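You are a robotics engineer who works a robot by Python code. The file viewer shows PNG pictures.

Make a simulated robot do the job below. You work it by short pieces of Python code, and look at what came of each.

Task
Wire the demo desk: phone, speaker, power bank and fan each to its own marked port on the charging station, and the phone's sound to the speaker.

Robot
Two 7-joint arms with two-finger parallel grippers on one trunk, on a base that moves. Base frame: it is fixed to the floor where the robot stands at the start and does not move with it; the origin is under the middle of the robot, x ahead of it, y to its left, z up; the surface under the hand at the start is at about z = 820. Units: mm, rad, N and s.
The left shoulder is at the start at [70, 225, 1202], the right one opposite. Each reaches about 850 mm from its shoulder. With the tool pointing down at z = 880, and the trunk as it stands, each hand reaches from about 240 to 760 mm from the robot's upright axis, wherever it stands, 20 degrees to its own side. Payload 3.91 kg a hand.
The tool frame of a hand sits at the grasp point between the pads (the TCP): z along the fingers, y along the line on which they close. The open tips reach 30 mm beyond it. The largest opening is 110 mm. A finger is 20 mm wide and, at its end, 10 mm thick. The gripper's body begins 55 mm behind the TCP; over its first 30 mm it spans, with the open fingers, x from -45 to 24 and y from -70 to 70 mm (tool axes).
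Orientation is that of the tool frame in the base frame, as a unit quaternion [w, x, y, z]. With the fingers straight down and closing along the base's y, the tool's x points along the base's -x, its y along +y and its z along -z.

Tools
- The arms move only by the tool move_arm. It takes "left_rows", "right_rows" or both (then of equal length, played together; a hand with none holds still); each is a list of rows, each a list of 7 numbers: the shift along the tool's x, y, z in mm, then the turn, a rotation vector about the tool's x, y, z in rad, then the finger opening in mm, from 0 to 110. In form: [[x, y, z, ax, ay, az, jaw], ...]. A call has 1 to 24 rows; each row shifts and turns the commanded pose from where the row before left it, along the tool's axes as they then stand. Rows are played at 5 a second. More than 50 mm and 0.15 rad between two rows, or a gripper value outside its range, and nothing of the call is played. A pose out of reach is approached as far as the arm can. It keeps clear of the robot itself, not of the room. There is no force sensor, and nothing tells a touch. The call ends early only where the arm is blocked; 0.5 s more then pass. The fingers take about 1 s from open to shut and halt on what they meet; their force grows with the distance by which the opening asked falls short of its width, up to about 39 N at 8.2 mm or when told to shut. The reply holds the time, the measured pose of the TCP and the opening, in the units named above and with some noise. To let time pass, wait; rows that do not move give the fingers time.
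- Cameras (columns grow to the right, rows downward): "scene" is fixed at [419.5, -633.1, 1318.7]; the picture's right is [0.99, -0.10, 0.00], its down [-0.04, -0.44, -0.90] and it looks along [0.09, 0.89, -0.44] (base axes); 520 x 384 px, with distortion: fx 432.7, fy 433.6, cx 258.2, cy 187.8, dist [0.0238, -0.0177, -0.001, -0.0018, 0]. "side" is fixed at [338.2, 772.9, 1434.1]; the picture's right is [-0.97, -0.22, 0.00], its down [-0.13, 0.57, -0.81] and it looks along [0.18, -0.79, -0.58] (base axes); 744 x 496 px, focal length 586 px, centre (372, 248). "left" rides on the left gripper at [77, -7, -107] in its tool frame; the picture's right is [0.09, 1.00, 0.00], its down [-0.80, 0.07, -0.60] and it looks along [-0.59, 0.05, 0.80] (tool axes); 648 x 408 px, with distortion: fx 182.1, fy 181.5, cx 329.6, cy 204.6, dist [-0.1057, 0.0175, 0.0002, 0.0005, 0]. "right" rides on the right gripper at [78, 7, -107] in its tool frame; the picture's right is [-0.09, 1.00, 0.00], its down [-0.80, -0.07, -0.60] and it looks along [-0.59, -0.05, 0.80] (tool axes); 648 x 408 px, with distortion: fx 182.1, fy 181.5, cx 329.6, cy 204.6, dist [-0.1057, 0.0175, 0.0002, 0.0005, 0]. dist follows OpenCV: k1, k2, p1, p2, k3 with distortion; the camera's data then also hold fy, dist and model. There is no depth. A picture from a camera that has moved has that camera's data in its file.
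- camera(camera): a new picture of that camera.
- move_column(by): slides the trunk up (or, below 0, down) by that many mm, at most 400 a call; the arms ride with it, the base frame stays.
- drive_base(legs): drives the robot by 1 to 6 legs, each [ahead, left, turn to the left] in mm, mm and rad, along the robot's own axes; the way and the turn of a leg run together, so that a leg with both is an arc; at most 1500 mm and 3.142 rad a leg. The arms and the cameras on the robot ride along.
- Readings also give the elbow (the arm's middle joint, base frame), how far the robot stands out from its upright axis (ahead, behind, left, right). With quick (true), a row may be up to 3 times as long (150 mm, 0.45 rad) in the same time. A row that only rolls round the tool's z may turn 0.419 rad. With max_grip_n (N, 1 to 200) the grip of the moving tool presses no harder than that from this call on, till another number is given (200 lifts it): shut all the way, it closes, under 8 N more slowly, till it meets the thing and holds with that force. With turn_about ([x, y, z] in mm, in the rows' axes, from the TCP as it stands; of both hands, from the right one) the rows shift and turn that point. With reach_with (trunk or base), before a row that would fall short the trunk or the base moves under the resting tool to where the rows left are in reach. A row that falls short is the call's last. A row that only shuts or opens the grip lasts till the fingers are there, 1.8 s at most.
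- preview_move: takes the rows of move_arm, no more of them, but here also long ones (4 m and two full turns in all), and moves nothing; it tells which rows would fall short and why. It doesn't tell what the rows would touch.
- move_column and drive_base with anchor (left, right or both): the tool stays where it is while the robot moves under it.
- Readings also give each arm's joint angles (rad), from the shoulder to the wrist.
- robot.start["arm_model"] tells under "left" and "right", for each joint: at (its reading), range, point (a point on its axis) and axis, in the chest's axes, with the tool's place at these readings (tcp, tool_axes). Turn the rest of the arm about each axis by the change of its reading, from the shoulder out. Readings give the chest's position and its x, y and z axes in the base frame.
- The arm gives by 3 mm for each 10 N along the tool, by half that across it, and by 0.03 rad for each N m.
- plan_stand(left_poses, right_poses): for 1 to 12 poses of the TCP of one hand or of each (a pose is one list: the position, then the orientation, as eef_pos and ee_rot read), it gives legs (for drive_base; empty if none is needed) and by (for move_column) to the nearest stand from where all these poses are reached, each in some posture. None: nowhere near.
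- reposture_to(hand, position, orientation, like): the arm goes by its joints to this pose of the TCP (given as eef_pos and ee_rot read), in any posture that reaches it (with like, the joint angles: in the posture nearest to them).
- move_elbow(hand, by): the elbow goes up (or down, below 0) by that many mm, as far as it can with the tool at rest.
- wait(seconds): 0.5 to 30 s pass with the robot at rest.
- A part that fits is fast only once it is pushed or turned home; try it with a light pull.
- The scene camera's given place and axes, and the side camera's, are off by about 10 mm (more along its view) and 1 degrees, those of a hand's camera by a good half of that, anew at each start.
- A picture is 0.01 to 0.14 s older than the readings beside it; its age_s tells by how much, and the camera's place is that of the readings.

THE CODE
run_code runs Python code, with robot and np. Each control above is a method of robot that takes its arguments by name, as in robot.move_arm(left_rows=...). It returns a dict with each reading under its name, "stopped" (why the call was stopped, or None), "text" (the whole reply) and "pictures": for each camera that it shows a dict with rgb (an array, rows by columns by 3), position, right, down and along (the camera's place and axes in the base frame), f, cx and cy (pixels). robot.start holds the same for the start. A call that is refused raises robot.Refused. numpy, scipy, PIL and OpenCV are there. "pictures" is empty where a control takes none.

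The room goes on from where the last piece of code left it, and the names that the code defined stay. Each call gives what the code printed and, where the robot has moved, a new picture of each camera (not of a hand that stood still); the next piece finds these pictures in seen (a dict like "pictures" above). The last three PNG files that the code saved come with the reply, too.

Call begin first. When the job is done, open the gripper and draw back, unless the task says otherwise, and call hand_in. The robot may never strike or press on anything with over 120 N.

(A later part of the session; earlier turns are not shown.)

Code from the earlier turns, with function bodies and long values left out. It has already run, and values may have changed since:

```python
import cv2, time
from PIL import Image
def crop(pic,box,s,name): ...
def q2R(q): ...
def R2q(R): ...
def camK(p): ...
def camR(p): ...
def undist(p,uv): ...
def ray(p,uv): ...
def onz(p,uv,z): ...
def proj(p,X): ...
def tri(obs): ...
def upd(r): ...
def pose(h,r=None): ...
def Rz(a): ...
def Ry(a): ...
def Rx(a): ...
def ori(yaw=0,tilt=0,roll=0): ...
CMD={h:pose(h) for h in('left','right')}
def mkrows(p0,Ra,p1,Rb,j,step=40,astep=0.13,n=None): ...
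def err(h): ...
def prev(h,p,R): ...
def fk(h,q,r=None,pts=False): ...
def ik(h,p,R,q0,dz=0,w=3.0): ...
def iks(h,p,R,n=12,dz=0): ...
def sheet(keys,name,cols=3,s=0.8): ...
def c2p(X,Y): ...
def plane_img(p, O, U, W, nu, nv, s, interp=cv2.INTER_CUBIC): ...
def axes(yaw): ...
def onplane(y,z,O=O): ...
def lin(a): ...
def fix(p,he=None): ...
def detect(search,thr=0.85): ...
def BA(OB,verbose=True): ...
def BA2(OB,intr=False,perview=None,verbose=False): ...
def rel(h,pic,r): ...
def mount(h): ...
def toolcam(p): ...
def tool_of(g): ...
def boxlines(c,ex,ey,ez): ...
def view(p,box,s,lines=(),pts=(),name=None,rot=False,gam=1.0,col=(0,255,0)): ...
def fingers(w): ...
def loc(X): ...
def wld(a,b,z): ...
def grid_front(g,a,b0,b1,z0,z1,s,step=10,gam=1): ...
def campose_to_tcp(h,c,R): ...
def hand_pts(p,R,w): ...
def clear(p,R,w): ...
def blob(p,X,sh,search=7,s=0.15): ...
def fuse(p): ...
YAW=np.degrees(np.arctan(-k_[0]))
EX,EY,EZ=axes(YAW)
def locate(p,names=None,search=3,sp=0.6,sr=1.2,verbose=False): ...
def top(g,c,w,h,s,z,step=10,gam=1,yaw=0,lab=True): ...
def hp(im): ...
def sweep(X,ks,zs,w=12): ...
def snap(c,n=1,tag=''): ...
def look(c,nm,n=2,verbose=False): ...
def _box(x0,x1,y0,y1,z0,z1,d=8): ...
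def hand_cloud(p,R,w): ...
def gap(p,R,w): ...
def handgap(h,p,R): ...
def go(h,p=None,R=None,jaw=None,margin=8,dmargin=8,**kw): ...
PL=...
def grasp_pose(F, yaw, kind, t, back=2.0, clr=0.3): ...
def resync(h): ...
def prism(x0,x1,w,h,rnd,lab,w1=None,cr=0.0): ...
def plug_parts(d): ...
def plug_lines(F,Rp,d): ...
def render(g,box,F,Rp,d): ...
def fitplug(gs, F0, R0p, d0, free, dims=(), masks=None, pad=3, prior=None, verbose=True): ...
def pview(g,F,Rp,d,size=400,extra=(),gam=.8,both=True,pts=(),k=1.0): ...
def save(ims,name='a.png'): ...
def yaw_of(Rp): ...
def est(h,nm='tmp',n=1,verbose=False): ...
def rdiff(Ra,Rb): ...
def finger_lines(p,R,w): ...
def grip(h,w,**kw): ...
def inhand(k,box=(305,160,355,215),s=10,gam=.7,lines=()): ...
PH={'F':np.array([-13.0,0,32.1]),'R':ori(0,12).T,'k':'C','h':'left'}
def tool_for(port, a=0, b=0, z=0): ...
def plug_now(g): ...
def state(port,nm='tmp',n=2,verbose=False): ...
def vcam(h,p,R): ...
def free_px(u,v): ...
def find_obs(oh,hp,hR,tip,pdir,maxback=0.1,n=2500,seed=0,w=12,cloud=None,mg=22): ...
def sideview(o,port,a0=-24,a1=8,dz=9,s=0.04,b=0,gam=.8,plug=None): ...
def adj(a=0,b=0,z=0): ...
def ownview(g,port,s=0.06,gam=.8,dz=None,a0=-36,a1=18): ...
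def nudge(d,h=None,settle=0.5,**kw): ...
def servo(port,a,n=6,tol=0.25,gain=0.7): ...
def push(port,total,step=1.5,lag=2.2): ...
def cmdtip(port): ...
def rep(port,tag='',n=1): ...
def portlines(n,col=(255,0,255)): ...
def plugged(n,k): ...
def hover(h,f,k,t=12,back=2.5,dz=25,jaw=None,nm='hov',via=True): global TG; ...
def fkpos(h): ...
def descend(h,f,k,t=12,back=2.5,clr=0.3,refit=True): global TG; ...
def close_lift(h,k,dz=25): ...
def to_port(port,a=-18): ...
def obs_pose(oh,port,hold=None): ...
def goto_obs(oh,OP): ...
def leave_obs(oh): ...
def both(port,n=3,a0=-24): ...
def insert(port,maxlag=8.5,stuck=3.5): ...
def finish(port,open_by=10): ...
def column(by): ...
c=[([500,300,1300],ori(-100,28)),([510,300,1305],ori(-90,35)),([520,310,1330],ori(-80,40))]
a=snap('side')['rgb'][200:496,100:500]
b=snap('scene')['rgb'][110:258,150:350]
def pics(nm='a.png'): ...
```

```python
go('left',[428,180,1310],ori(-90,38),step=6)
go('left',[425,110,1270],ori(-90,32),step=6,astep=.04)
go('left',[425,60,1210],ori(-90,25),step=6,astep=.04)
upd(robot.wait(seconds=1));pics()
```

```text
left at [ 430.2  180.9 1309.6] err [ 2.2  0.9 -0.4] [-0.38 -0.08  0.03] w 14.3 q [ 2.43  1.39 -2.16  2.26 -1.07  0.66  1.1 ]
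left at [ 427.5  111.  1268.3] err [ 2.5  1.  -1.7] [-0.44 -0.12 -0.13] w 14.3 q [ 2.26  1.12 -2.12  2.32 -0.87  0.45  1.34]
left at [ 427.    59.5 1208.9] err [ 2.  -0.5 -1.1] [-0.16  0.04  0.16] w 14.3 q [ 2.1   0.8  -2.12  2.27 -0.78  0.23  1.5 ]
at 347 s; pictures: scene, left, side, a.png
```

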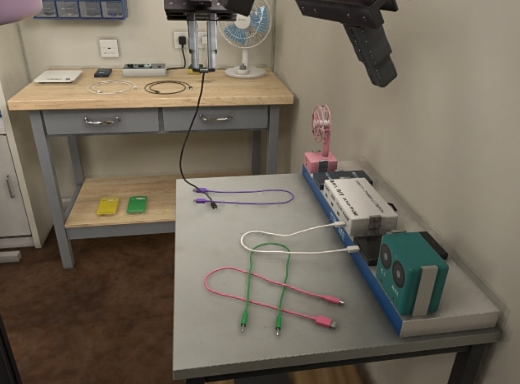

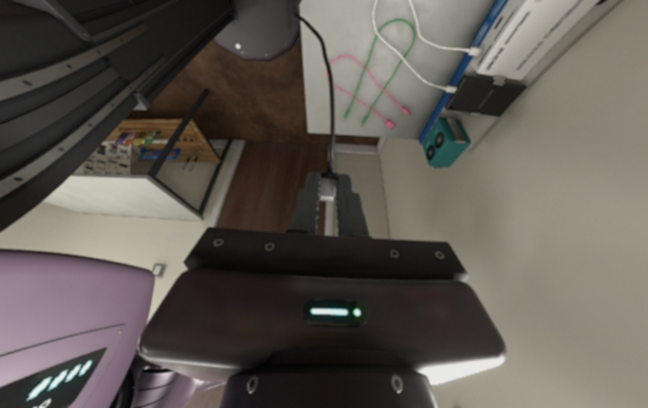

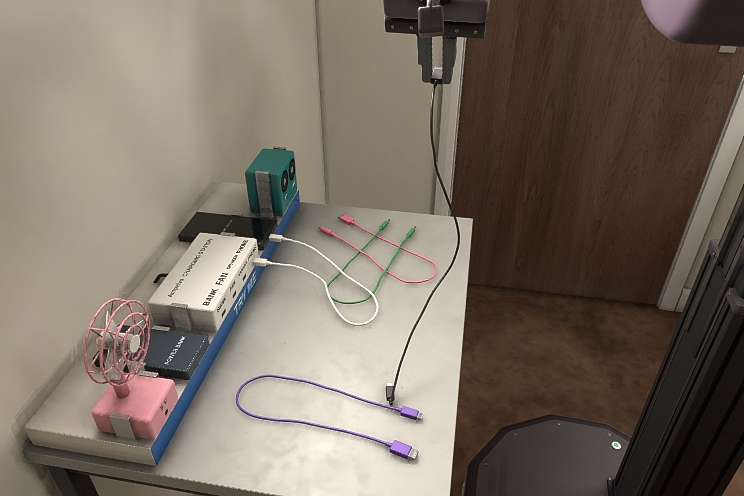

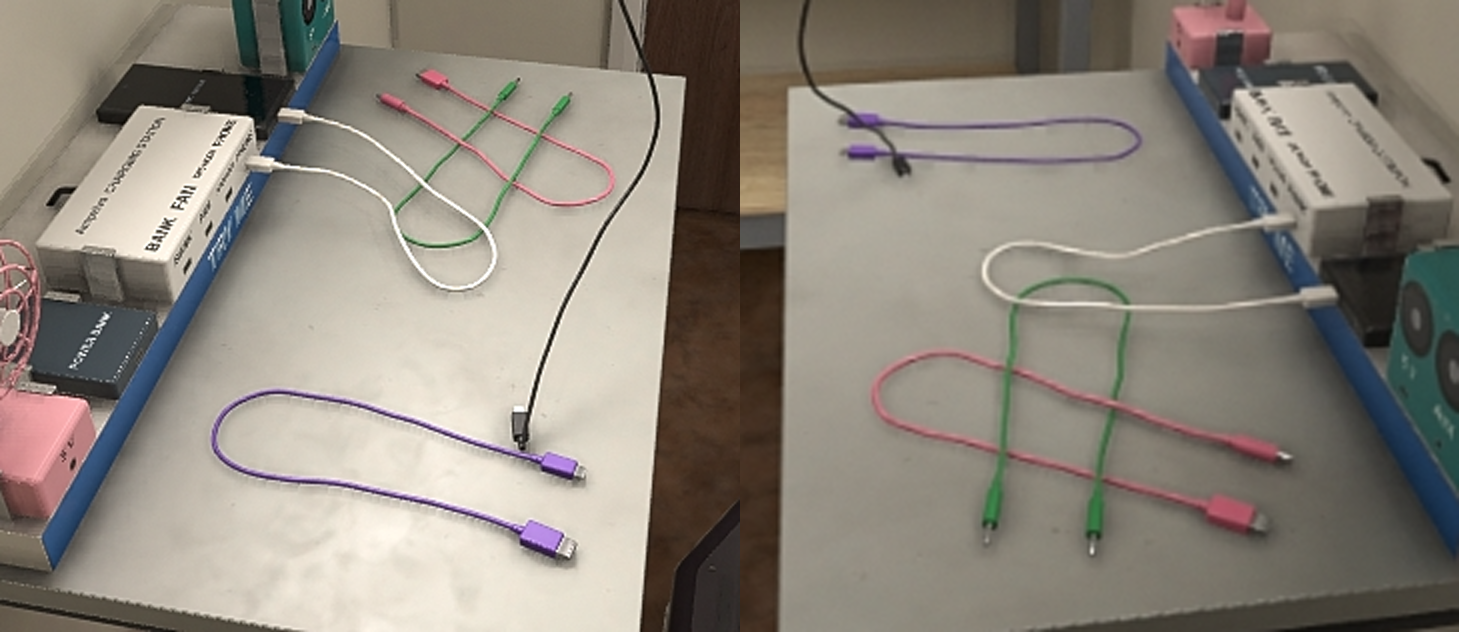

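```python
go('right',[600,-330,1250],ori(20,35))
go('left',[450,30,1280],ori(-90,30),step=6,astep=.04)
go('left',[455,-30,1260],ori(-90,28),step=5,astep=.04)
upd(robot.wait(seconds=1));pics()
```

```text
right at [ 603.1 -328.5 1249.2] err [ 3.1  1.5 -0.8] [ 0.25  0.05 -0.11] w 0.0 q [ 1.83  1.37 -1.76  1.92 -1.01 -0.05  1.77]
left at [ 451.8   31.3 1279.9] err [ 1.8  1.3 -0.1] [ 0.1  -0.21  0.14] w 14.3 q [ 2.18  0.78 -2.    2.19 -0.78  0.4   1.57]
left at [ 456.3  -30.  1258.9] err [ 1.3  0.  -1.1] [-0.23 -0.08  0.02] w 14.3 q [ 2.1   0.55 -1.96  2.08 -0.74  0.33  1.67]
at 356 s; pictures: scene, right, left, side, a.png
```

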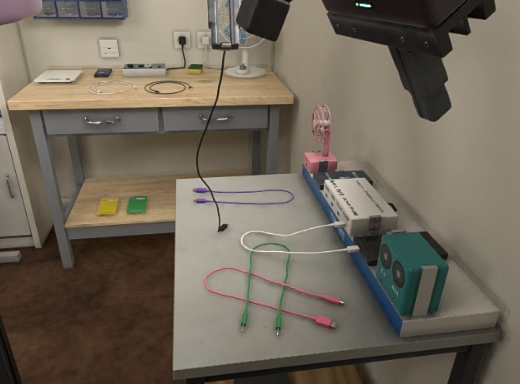

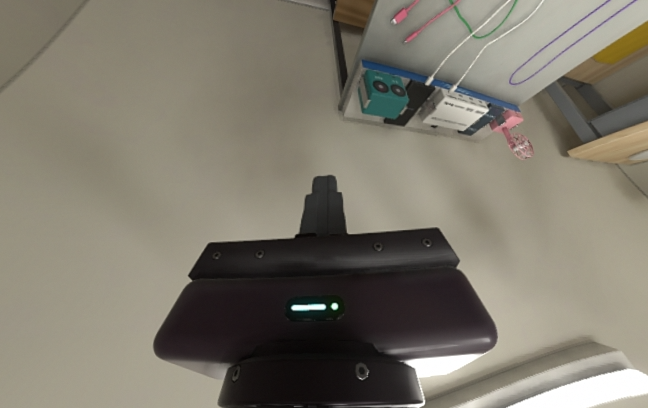

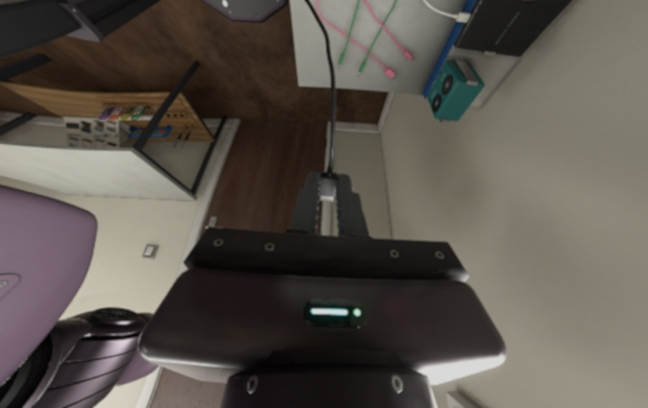

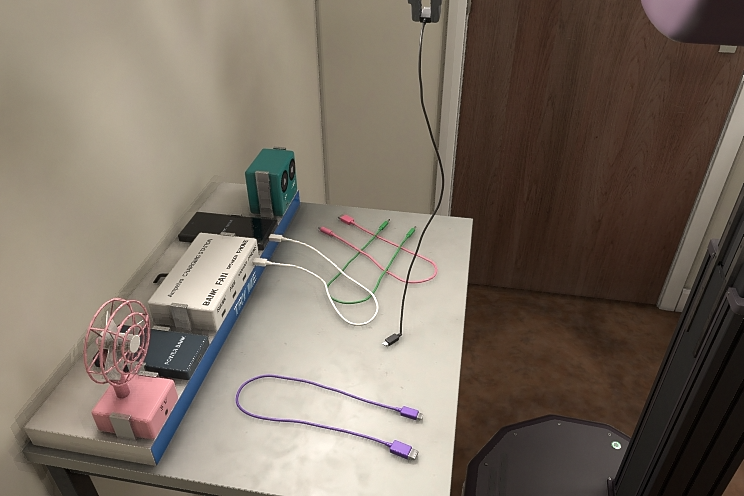

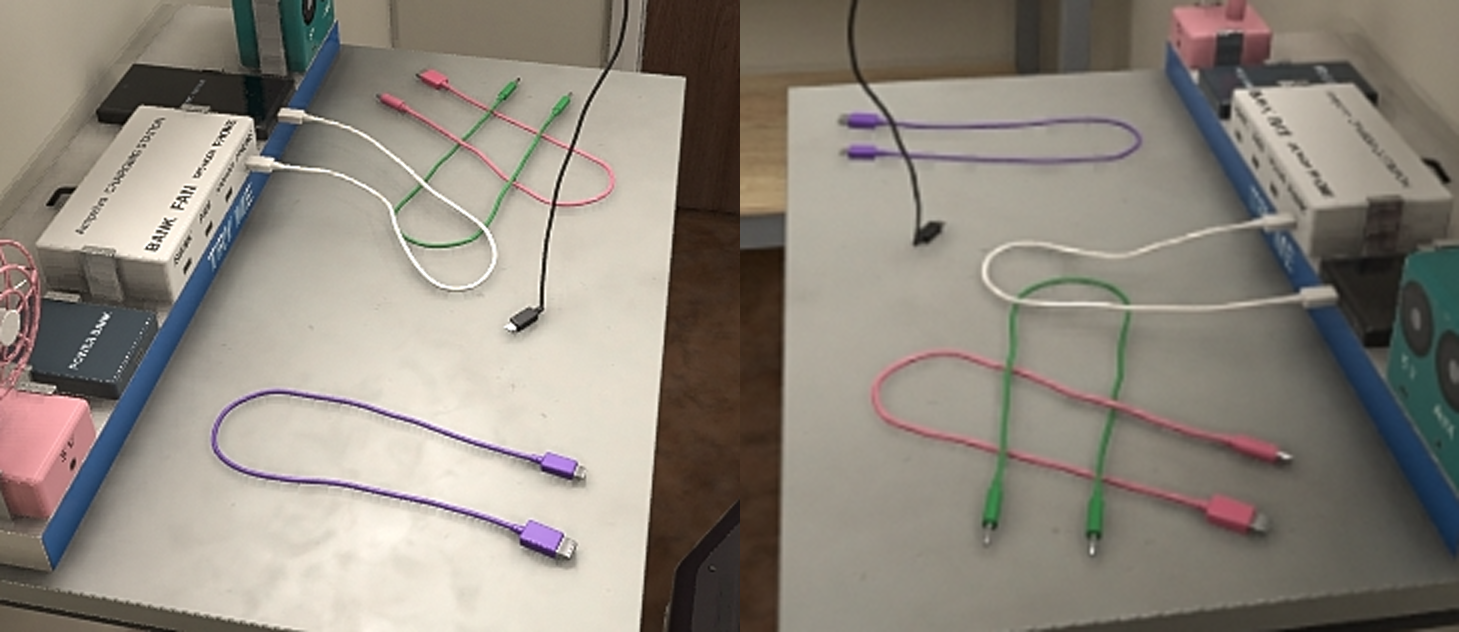

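```python
go('left',[475,-60,1190],ori(-85,22),step=8,astep=.04)
column(-60)
go('left',[510,-70,1120],ori(-70,16),step=8,astep=.04)
column(-60)
upd(robot.wait(seconds=1));pics()
```

```text
left at [ 475.4  -59.2 1190.4] err [0.4 0.8 0.4] [-0.52 -0.18  0.15] w 14.3 q [ 1.97  0.33 -2.02  1.92 -0.75  0.2   1.74]
column -59.8 None [array([0.7, 0.6, 0.8]), array([1.6, 1.9, 0.6])] [-872.0, 68.0]
left at [ 512.4  -69.4 1119.3] err [ 2.4  0.6 -0.7] [-0.07 -0.21  0.27] w 14.3 q [ 1.95  0.18 -2.01  1.75 -0.87  0.2   1.97]
column -59.6 None [array([1.2, 1.3, 0. ]), array([3.7, 0.4, 0.9])] [-812.0, 128.0]
at 365 s; pictures: scene, right, left, side, a.png
```

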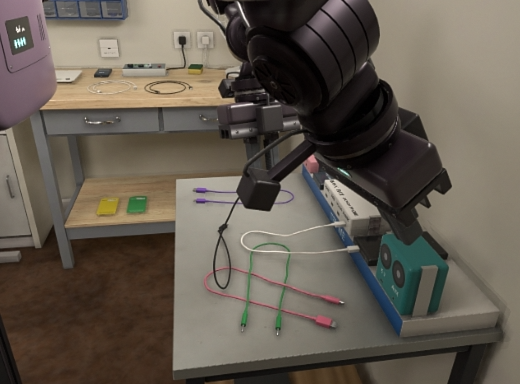

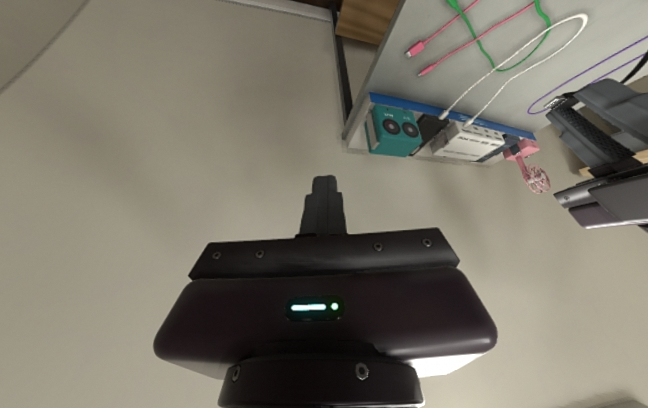

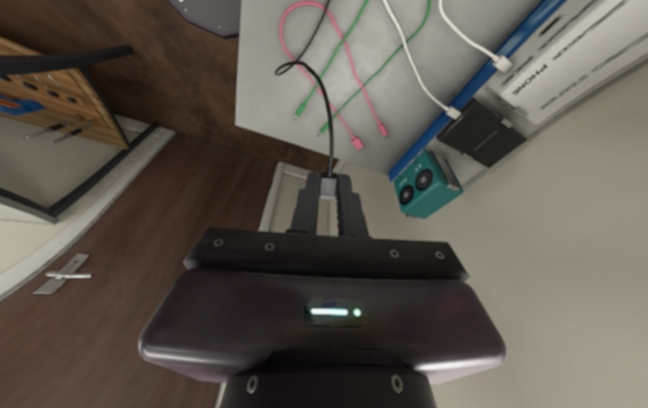

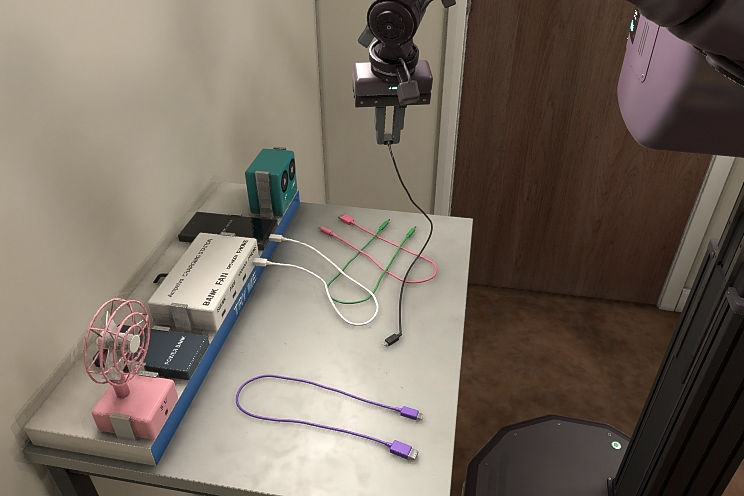

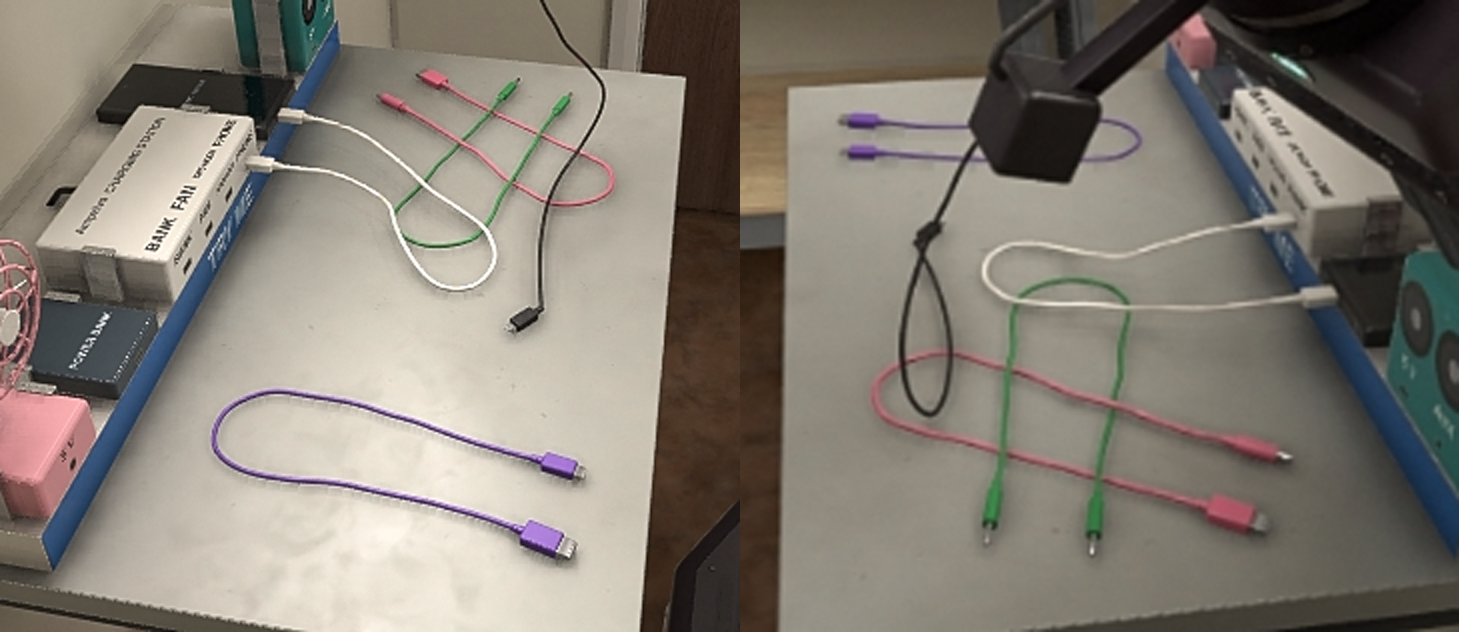

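```python
go('left',[560,10,1055],ori(-30,12),step=10,astep=.06)
column(-60)
go('left',[605,90,995],ori(YAW,12),step=10,astep=.06)
column(-55)
adj(-0.6,0.1,1.2)
e,g=to_port('stS')
OP=obs_pose('right','stS')
```

```text
left at [ 561.1   12.3 1053.9] err [ 1.1  2.3 -1.1] [-0.19 -0.32 -0.09] w 14.3 q [ 1.93  0.29 -2.02  1.71 -1.04  0.12  2.47]
column -58.2 None [array([ 1.4,  1.5, -1. ]), array([ 1. ,  1. , -0.9])] [-752.0, 188.0]
left at [606.3  91.9 993.4] err [ 1.3  1.9 -1.6] [ 0.08 -0.06 -0.32] w 14.3 q [ 1.9   0.38 -2.04  1.6  -1.15  0.09  2.83]
column -55.7 None [array([ 0. ,  1.6, -0.7]), array([ 2. ,  1.2, -1. ])] [-697.0, 243.0]
left at [635.2 117.4 901.1] err [ 0.83  0.44 -0.87] [-0.13 -0.07 -0.03] w 14.3 q [ 1.82  0.39 -2.09  1.47 -1.08  0.07  2.72]
left at [660.9 119.4 894.1] err [ 1.57  1.19 -1.87] [-0.25 -0.08 -0.04] w 14.3 q [ 1.81  0.33 -2.13  1.35 -1.04  0.13  2.67]
 tip [-10.11   1.36  -1.46] cmd [-11.3  -0.   -0. ] ang [-0.11 -0.08  0.04] w 14.3 6 chest [60.5, -1.7, 1202.5] -0.0044
obs 2.54 (-50, 190, 65, 32, 70) [775.57  -9.02 973.21] margin 0.82
at 376 s; pictures: scene, right, left, side
```

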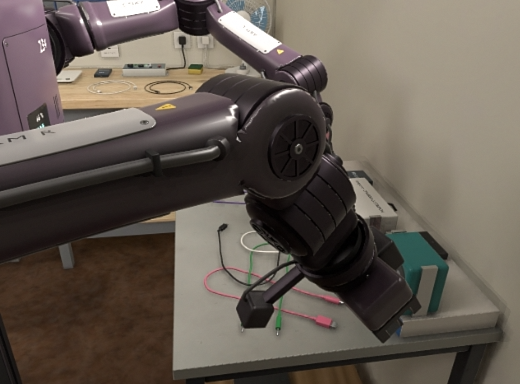

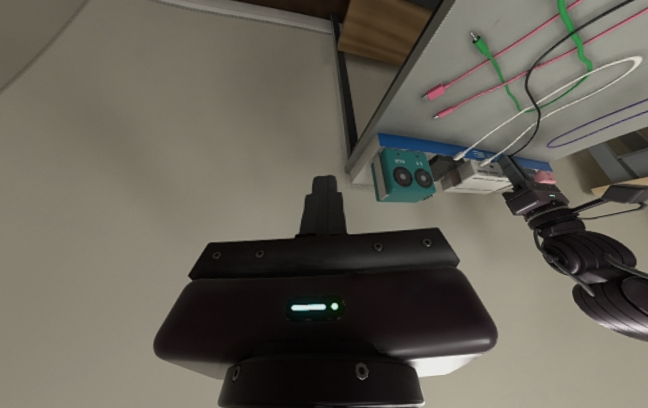

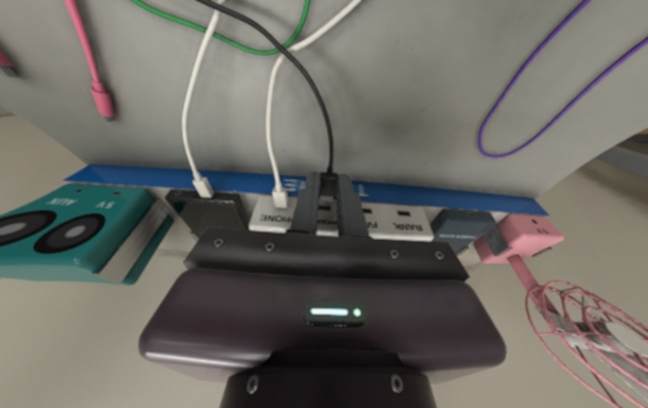

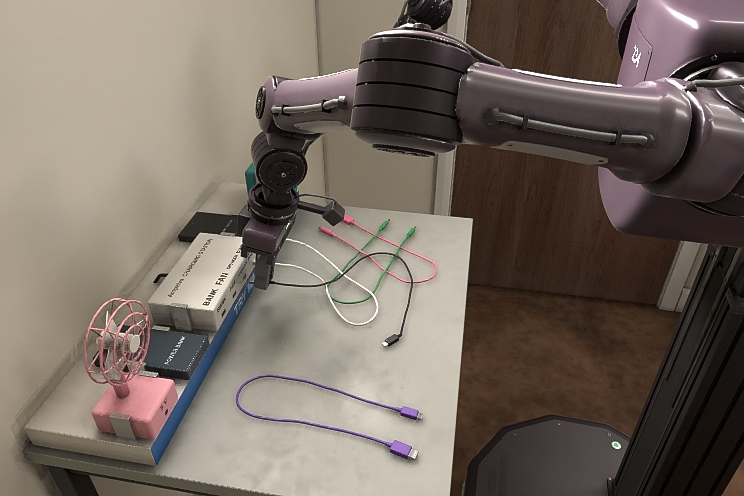

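```python
goto_obs('right',OP)
e,g=servo('stS',-5,n=3,tol=.5)
e,g,o=both('stS')
```

```text
right at [ 671.9  -72.9 1010.4] err [ 3.2   1.54 -2.81] [-0.05  0.23 -0.11] w 0.0 q [ 1.53  0.92 -1.85  1.93 -0.04 -0.46  1.59]
right at [738.7 -26.1 986.3] err [ 2.33 -0.1  -1.91] [-0.14  0.2  -0.17] w 0.0 q [ 1.46  0.65 -1.81  1.6  -0.03 -0.4   1.61]
right at [778.2  -6.6 972.8] err [ 2.63  2.42 -0.41] [-0.02  0.23  0.04] w 0.0 q [ 1.45  0.51 -1.82  1.39 -0.03 -0.33  1.64]
tip [-9.98  2.22 -1.64] ang [-0.16 -0.05  0.05] 6
tip [-4.73 -0.34 -0.09] ang [-0.17 -0.05  0.02] 6
 tip [-4.72 -0.34 -0.09] cmd [-6.32 -1.55  1.15] ang [-0.17 -0.06  0.02] w 14.3 6 chest [62.2, 0.2, 1195.3] -0.0053
at 384 s; pictures: scene, right, left, side, a.png
```

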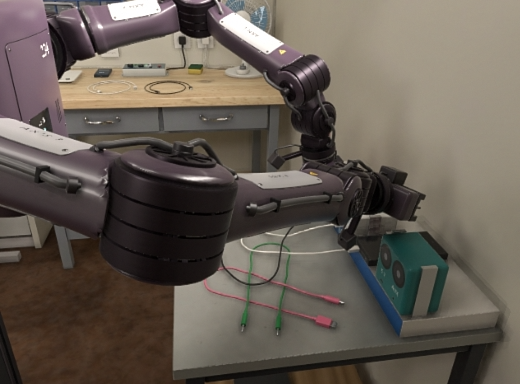

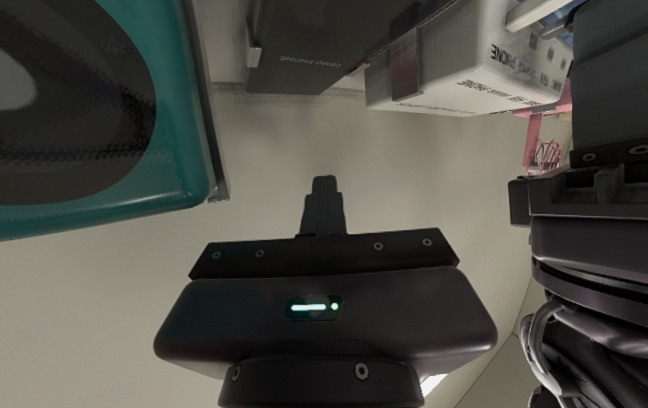

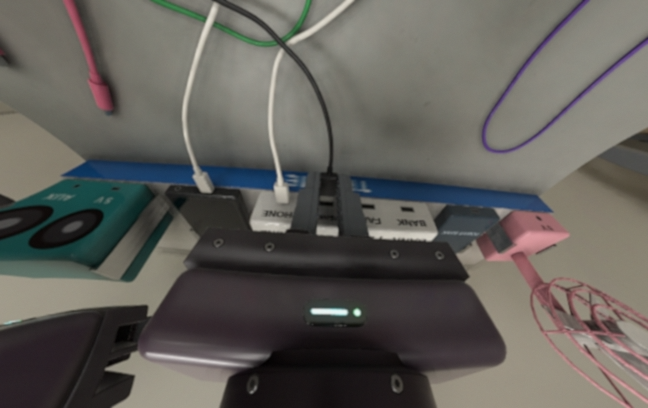

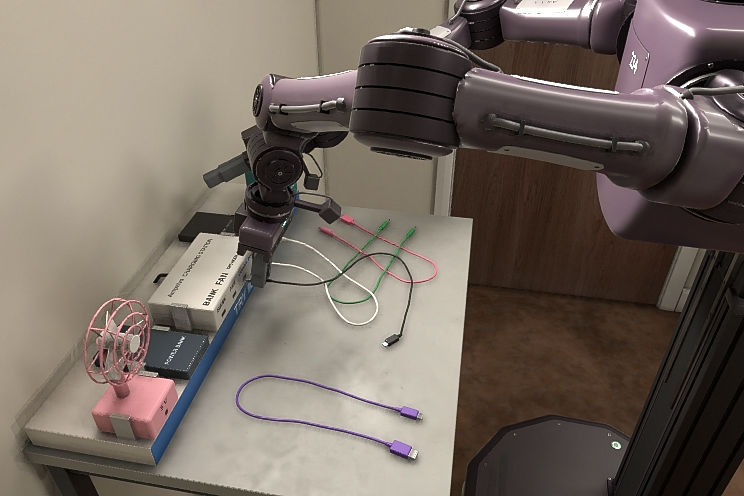

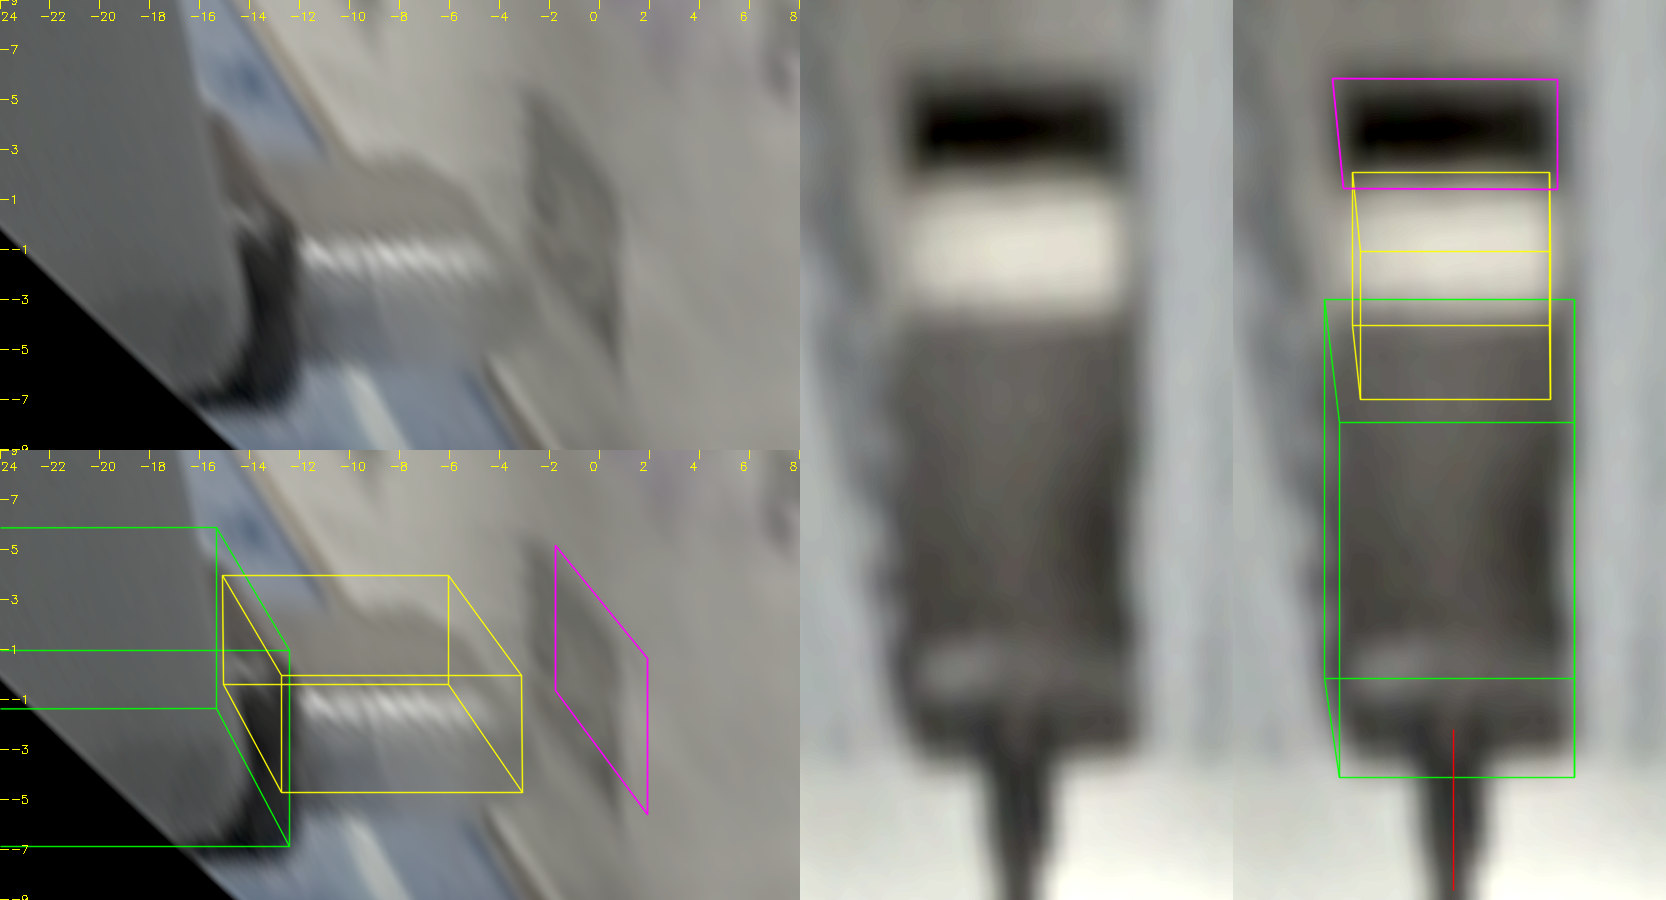

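```python
def shift_obs(o,da,dz):
    q=dict(o);q['position']=o['position']+da*EX+dz*EZ;return q
o2=shift_obs(o,1.1,0.1)
def fmask(g,p,R,w,grow=1):
    m=np.zeros(g['rgb'].shape[:2],np.uint8)
    for s_ in(1,-1):
        for B in(_box(-10,10,w/2+.3,w/2+10,0,30,50),_box(-11,11,w/2+.3,w/2+17,-55,0,70)):
            cv2.fillConvexPoly(m,cv2.convexHull(np.round(proj(g,(B*[1,s_,1])@R.T+p)).astype(np.int32)),1)
    return (cv2.dilate(m,np.ones((2*grow+1,)*2,np.uint8)) if grow else m)>0
F,Rp=plug_now(g)
im1=np.hstack([inhand('c1',box=(305,165,355,210),s=9),inhand('tmp',box=(305,165,355,210),s=9)])
Image.fromarray(im1).save('b.png')
Rn=Rp@Ry(3.5);Fn=F+Rp@[1.0,0,-0.8]
save([sideview(o2,'stS',plug=(Fn,Rn,PL['A']),gam=.9)])
```

```text
at 384 s; pictures: b.png, a.png
```

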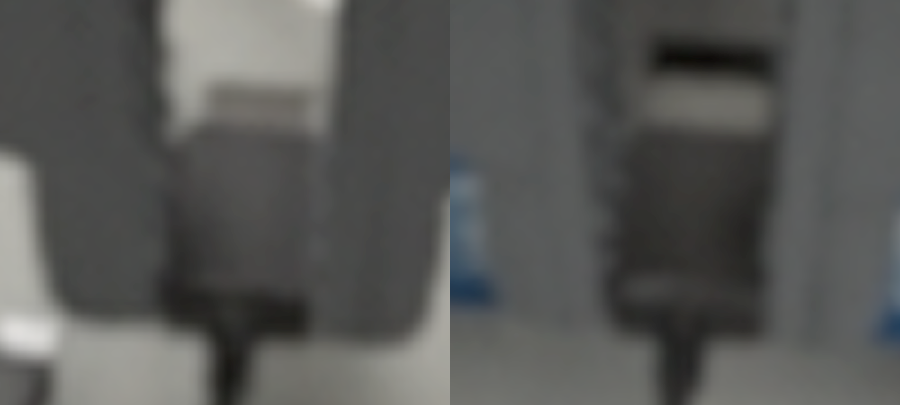

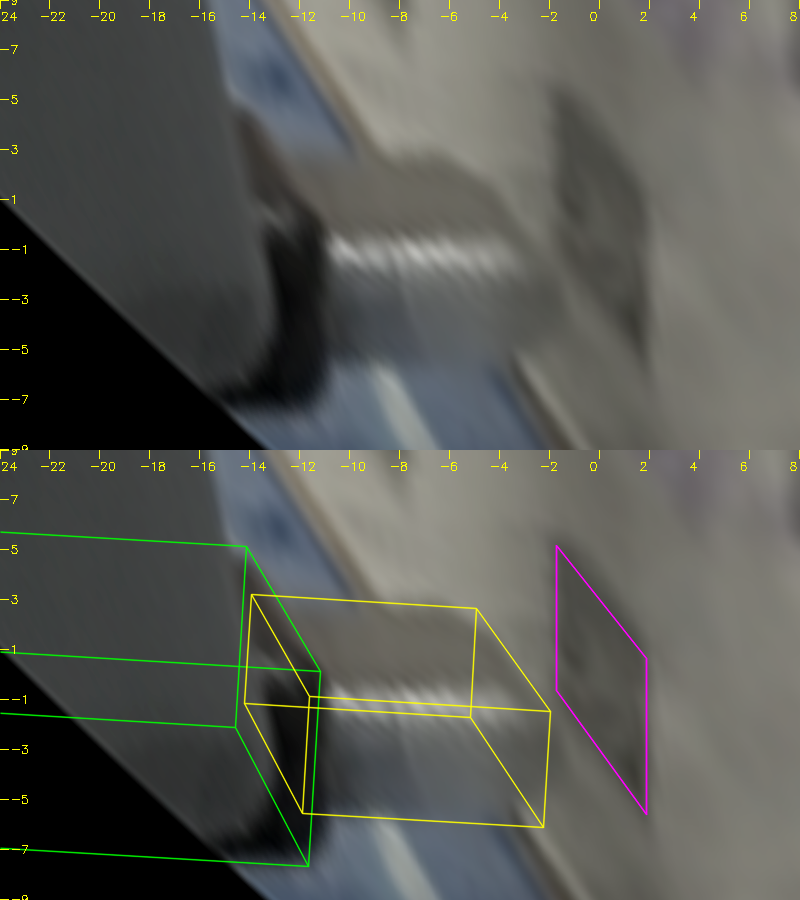

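```python
def repitch(port,deg,yaw=0):
    # the plug is found nose-down by deg: update the model and turn the hand about the tip
    h=PH['h'];l=PL[PH['k']]['l'];tip_t=PH['F']+PH['R'][:,0]*l
    PH['R']=PH['R']@Ry(deg)@Rz(yaw);PH['F']=tip_t-PH['R'][:,0]*l
    p,R=CMD[h];R2=Rz(YAW)@PH['R'].T;go(h,p+R@tip_t-R2@tip_t,R2,margin=0,astep=.02,verbose=False);upd(robot.wait(seconds=.5))
adj(1.2,0,-1.05);repitch('stS',1.5)
ok=insert('stS')
e,g,o=both('stS')
```

```text
start tip [-4.16 -0.94 -1.35] cmd [-5.12 -1.55  0.1 ] ang [ 0.06 -0.39 -0.03] w 14.3 6 chest [62.2, 0.2, 1195.3] -0.0053
near tip [-2.81 -1.05  0.88] cmd [-3.92 -0.89  1.04] ang [ 0.05 -0.43 -0.06] w 14.3 5 chest [62.2, 0.2, 1195.3] -0.0053
near tip [-1.31  0.63 -0.14] cmd [-2.72 -0.16  0.43] ang [ 0.06 -0.41 -0.06] w 14.3 5 chest [62.2, 0.2, 1195.3] -0.0053
near tip [-1.25  0.64 -0.05] cmd [-2.72 -0.61  0.53] ang [ 0.05 -0.41 -0.06] w 14.3 5 chest [62.2, 0.2, 1195.3] -0.0053
near tip [-1.29  0.63 -0.07] cmd [-2.72 -1.06  0.56] ang [ 0.05 -0.39 -0.06] w 14.3 5 chest [62.2, 0.2, 1195.3] -0.0053
near tip [-1.27  0.62 -0.07] cmd [-2.72 -1.49  0.61] ang [ 0.05 -0.4  -0.06] w 14.3 5 chest [62.2, 0.2, 1195.3] -0.0053
near tip [-1.19 -0.51  0.  ] cmd [-2.72 -1.93  0.66] ang [ 0.05 -0.36 -0.06] w 14.3 5 chest [62.2, 0.2, 1195.3] -0.0053
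near tip [-1.15 -0.5   0.02] cmd [-2.72 -1.57  0.66] ang [ 0.06 -0.37 -0.06] w 14.3 5 chest [62.2, 0.2, 1195.3] -0.0053
near tip [-1.17 -0.52  0.04] cmd [-2.72 -1.22  0.65] ang [ 0.05 -0.35 -0.06] w 14.3 5 chest [62.2, 0.2, 1195.3] -0.0053
near tip [-0.75  0.35 -0.87] cmd [-2.72 -0.86  0.62] ang [ 0.06 -0.41 -0.05] w 14.3 5 chest [62.2, 0.2, 1195.3] -0.0053
near tip [-0.71  0.4  -0.82] cmd [-2.72 -1.1   1.23] ang [ 0.06 -0.4  -0.06] w 14.3 5 chest [62.2, 0.2, 1195.3] -0.0053
near tip [-0.97  0.19  0.9 ] cmd [-2.72 -1.38  1.8 ] ang [ 0.06 -0.42 -0.05] w 14.3 5 chest [62.2, 0.2, 1195.3] -0.0053
near tip [-0.87 -1.   -0.06] cmd [-2.72 -1.51  1.17] ang [ 0.05 -0.39 -0.06] w 14.3 5 chest [62.2, 0.2, 1195.3] -0.0053
push lag 0.0 tip [-0.23 -0.16  0.18] cmd [-1.72 -1.01  1.17] ang [ 0.08 -0.37 -0.03] w 14.3 5 chest [62.2, 0.2, 1195.3] -0.0053
push lag 0.4 tip [ 0.54 -0.34  0.16] cmd [-0.72 -1.01  1.17] ang [ 0.07 -0.31 -0.05] w 14.3 5 chest [61.9, 0.2, 1195.3] -0.0051
push lag 0.6 tip [ 1.2 -0.2  0.2] cmd [ 0.28 -0.84  1.17] ang [ 0.03 -0.23 -0.1 ] w 14.3 5 chest [61.8, -0.0, 1195.3] -0.005
push lag 0.9 tip [ 1.53 -0.16  0.16] cmd [ 1.28 -0.84  1.17] ang [ 0.09 -0.26 -0.03] w 14.3 5 chest [60.8, 0.2, 1195.0] -0.0048
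push lag 1.6 tip [2.24 0.08 0.18] cmd [ 2.78 -0.67  1.2 ] ang [ 0.05 -0.15 -0.1 ] w 14.3 5 chest [60.5, 0.0, 1195.0] -0.0046
push lag 2.4 tip [2.97 0.15 0.18] cmd [ 4.28 -0.59  1.21] ang [ 0.06 -0.03 -0.13] w 14.3 5 chest [61.3, 0.3, 1194.4] -0.0043
push lag 3.2 tip [ 3.27 -0.01  0.2 ] cmd [ 5.78 -0.55  1.22] ang [ 0.1   0.21 -0.1 ] w 14.3 6 chest [60.9, 0.3, 1194.4] -0.004
push lag 4.4 tip [4.08 0.03 0.16] cmd [ 7.28 -0.53  1.23] ang [ 0.16  0.34 -0.1 ] w 14.3 6 chest [59.6, -0.2, 1194.6] -0.0035
push lag 5.1 tip [ 4.4  -0.03  0.17] cmd [ 8.28 -0.52  1.23] ang [ 0.2   0.43 -0.11] w 14.3 6 chest [59.5, -0.2, 1194.6] -0.0033
push lag 5.7 tip [ 4.83 -0.05  0.2 ] cmd [ 9.28 -0.51  1.23] ang [ 0.25  0.58 -0.13] w 14.3 6 chest [58.7, -0.5, 1195.1] -0.003
push lag 6.3 tip [ 5.03 -0.05  0.2 ] cmd [10.28 -0.51  1.23] ang [ 0.19  0.61 -0.25] w 14.3 6 chest [58.6, -0.7, 1195.1] -0.0029
push lag 7.1 tip [8.58 0.14 0.26] cmd [11.28 -0.51  1.23] ang [ 0.12  0.28 -0.22] w 14.3 6 chest [59.7, 0.0, 1195.5] -0.0038
push lag 4.5 tip [8.96 0.16 0.24] cmd [12.78 -0.51  1.23] ang [ 0.16  0.46 -0.16] w 14.3 6 chest [60.4, -0.7, 1194.6] -0.0034
HOME
 tip [8.97 0.16 0.25] cmd [12.78 -0.51  1.23] ang [ 0.16  0.45 -0.16] w 14.3 6 chest [60.4, -0.7, 1194.6] -0.0034
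at 409 s; pictures: scene, left, side, a.png
```

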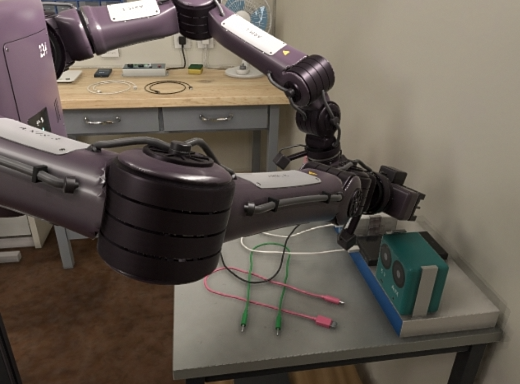

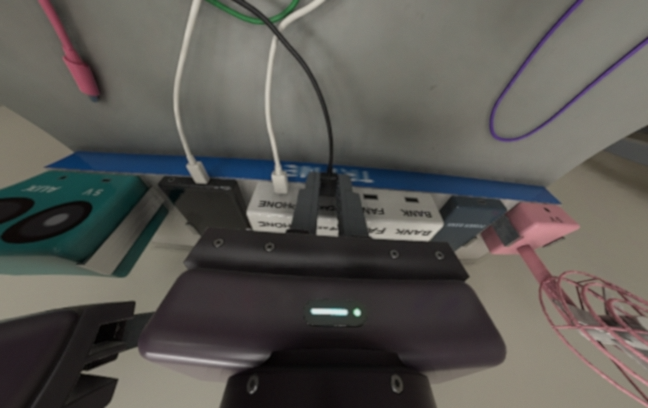

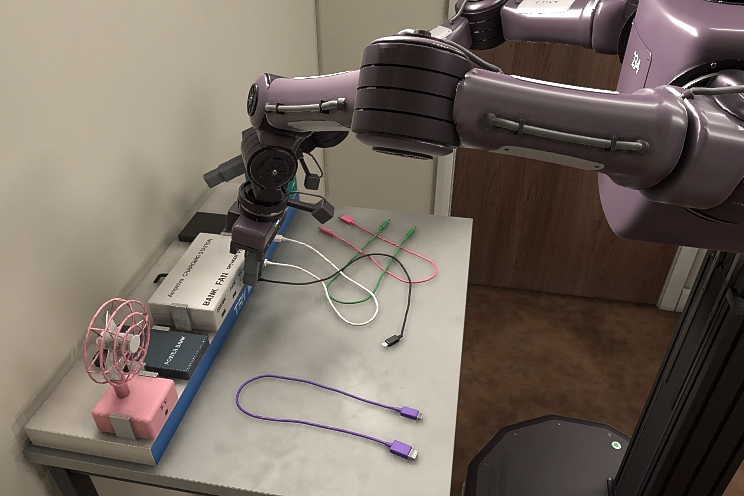

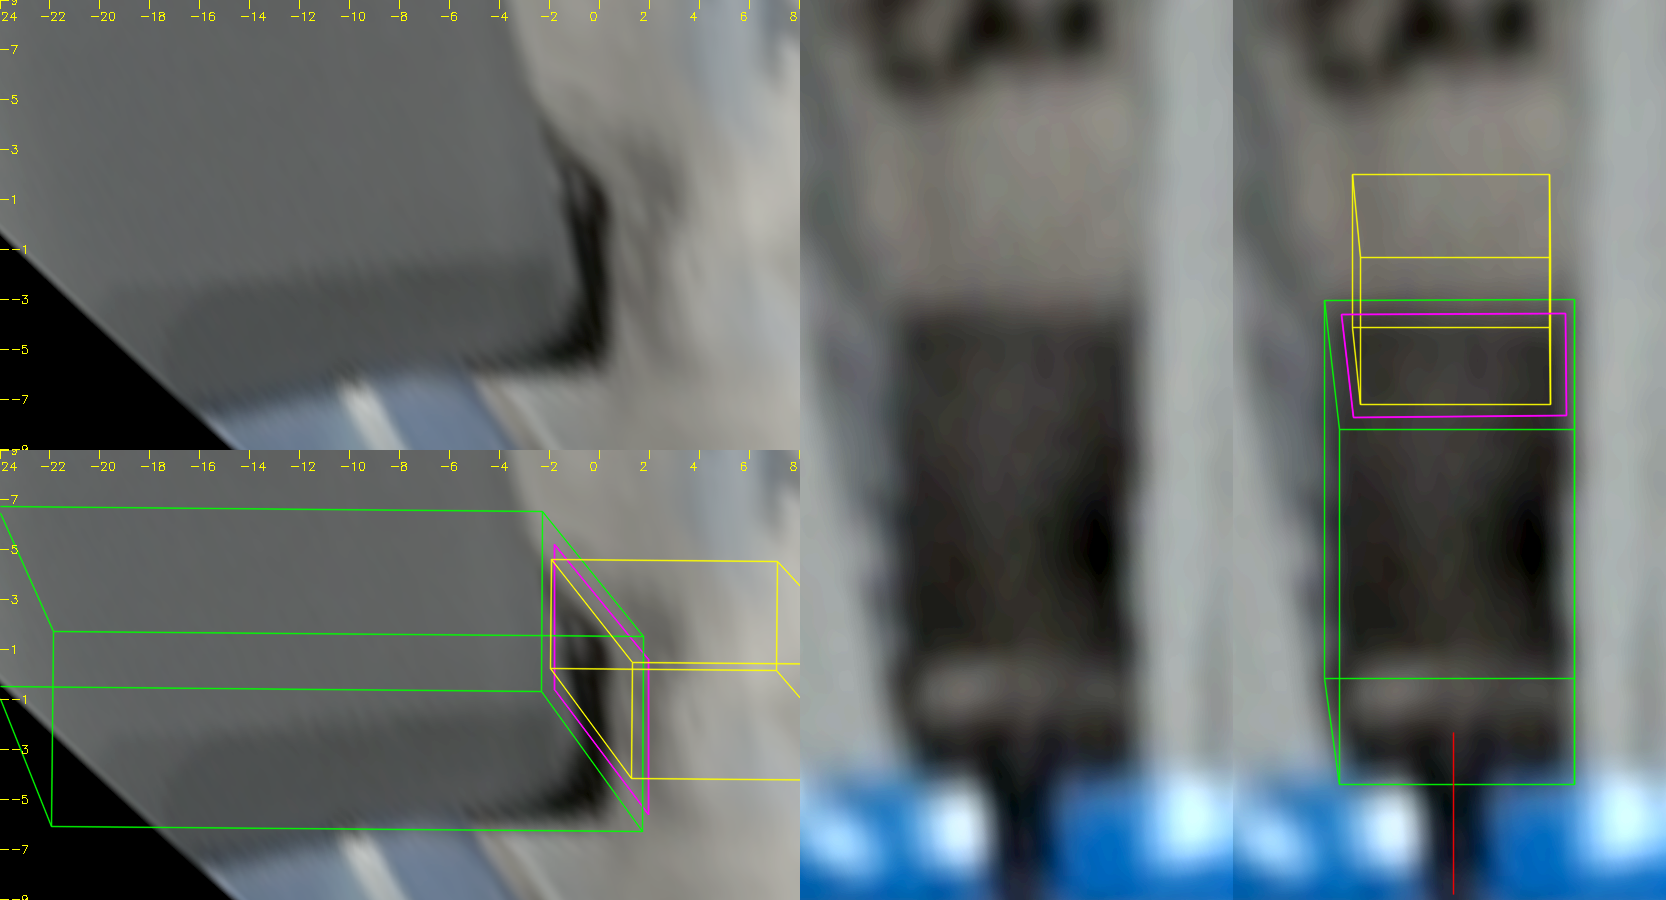

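```python
nudge((1.5,0,0));rep('stS','seat')
finish('stS')
```

```text
seat tip [8.99 0.14 0.24] cmd [14.28 -0.51  1.23] ang [ 0.22  0.7  -0.15] w 14.3 6 chest [58.5, -0.8, 1195.8] -0.0028
 tip [9.   0.13 0.24] cmd [14.28 -0.51  1.23] ang [ 0.22  0.69 -0.15] w 14.3 6 chest [58.5, -0.8, 1195.8] -0.0028
neutral tip [9.   0.13 0.32] cmd [ 7.15 -0.51  1.23] ang [ 0.11 -0.21 -0.06] w 14.3 6 chest [61.0, 1.2, 1196.2] -0.0052
pull tip [8.99 0.14 0.38] cmd [ 4.95 -0.51  1.23] ang [-0.03 -0.51 -0.04] w 14.3 6 chest [63.1, 0.5, 1195.6] -0.0061
back tip [8.97 0.1  0.3 ] cmd [ 8.15 -0.51  1.23] ang [-0.07 -0.01 -0.26] w 14.3 6 chest [60.8, 0.0, 1195.2] -0.0049
moved by the pull -0.005559778356376555
width 25.0 None
 tip [ 5.81  0.59 26.45] cmd [ 4.15 -0.51 26.23] ang [-0.04  0.03 -0.24] w 25.0 7 chest [62.5, -0.6, 1200.6] -0.0053
at 418 s; pictures: scene, left, side, a.png
```

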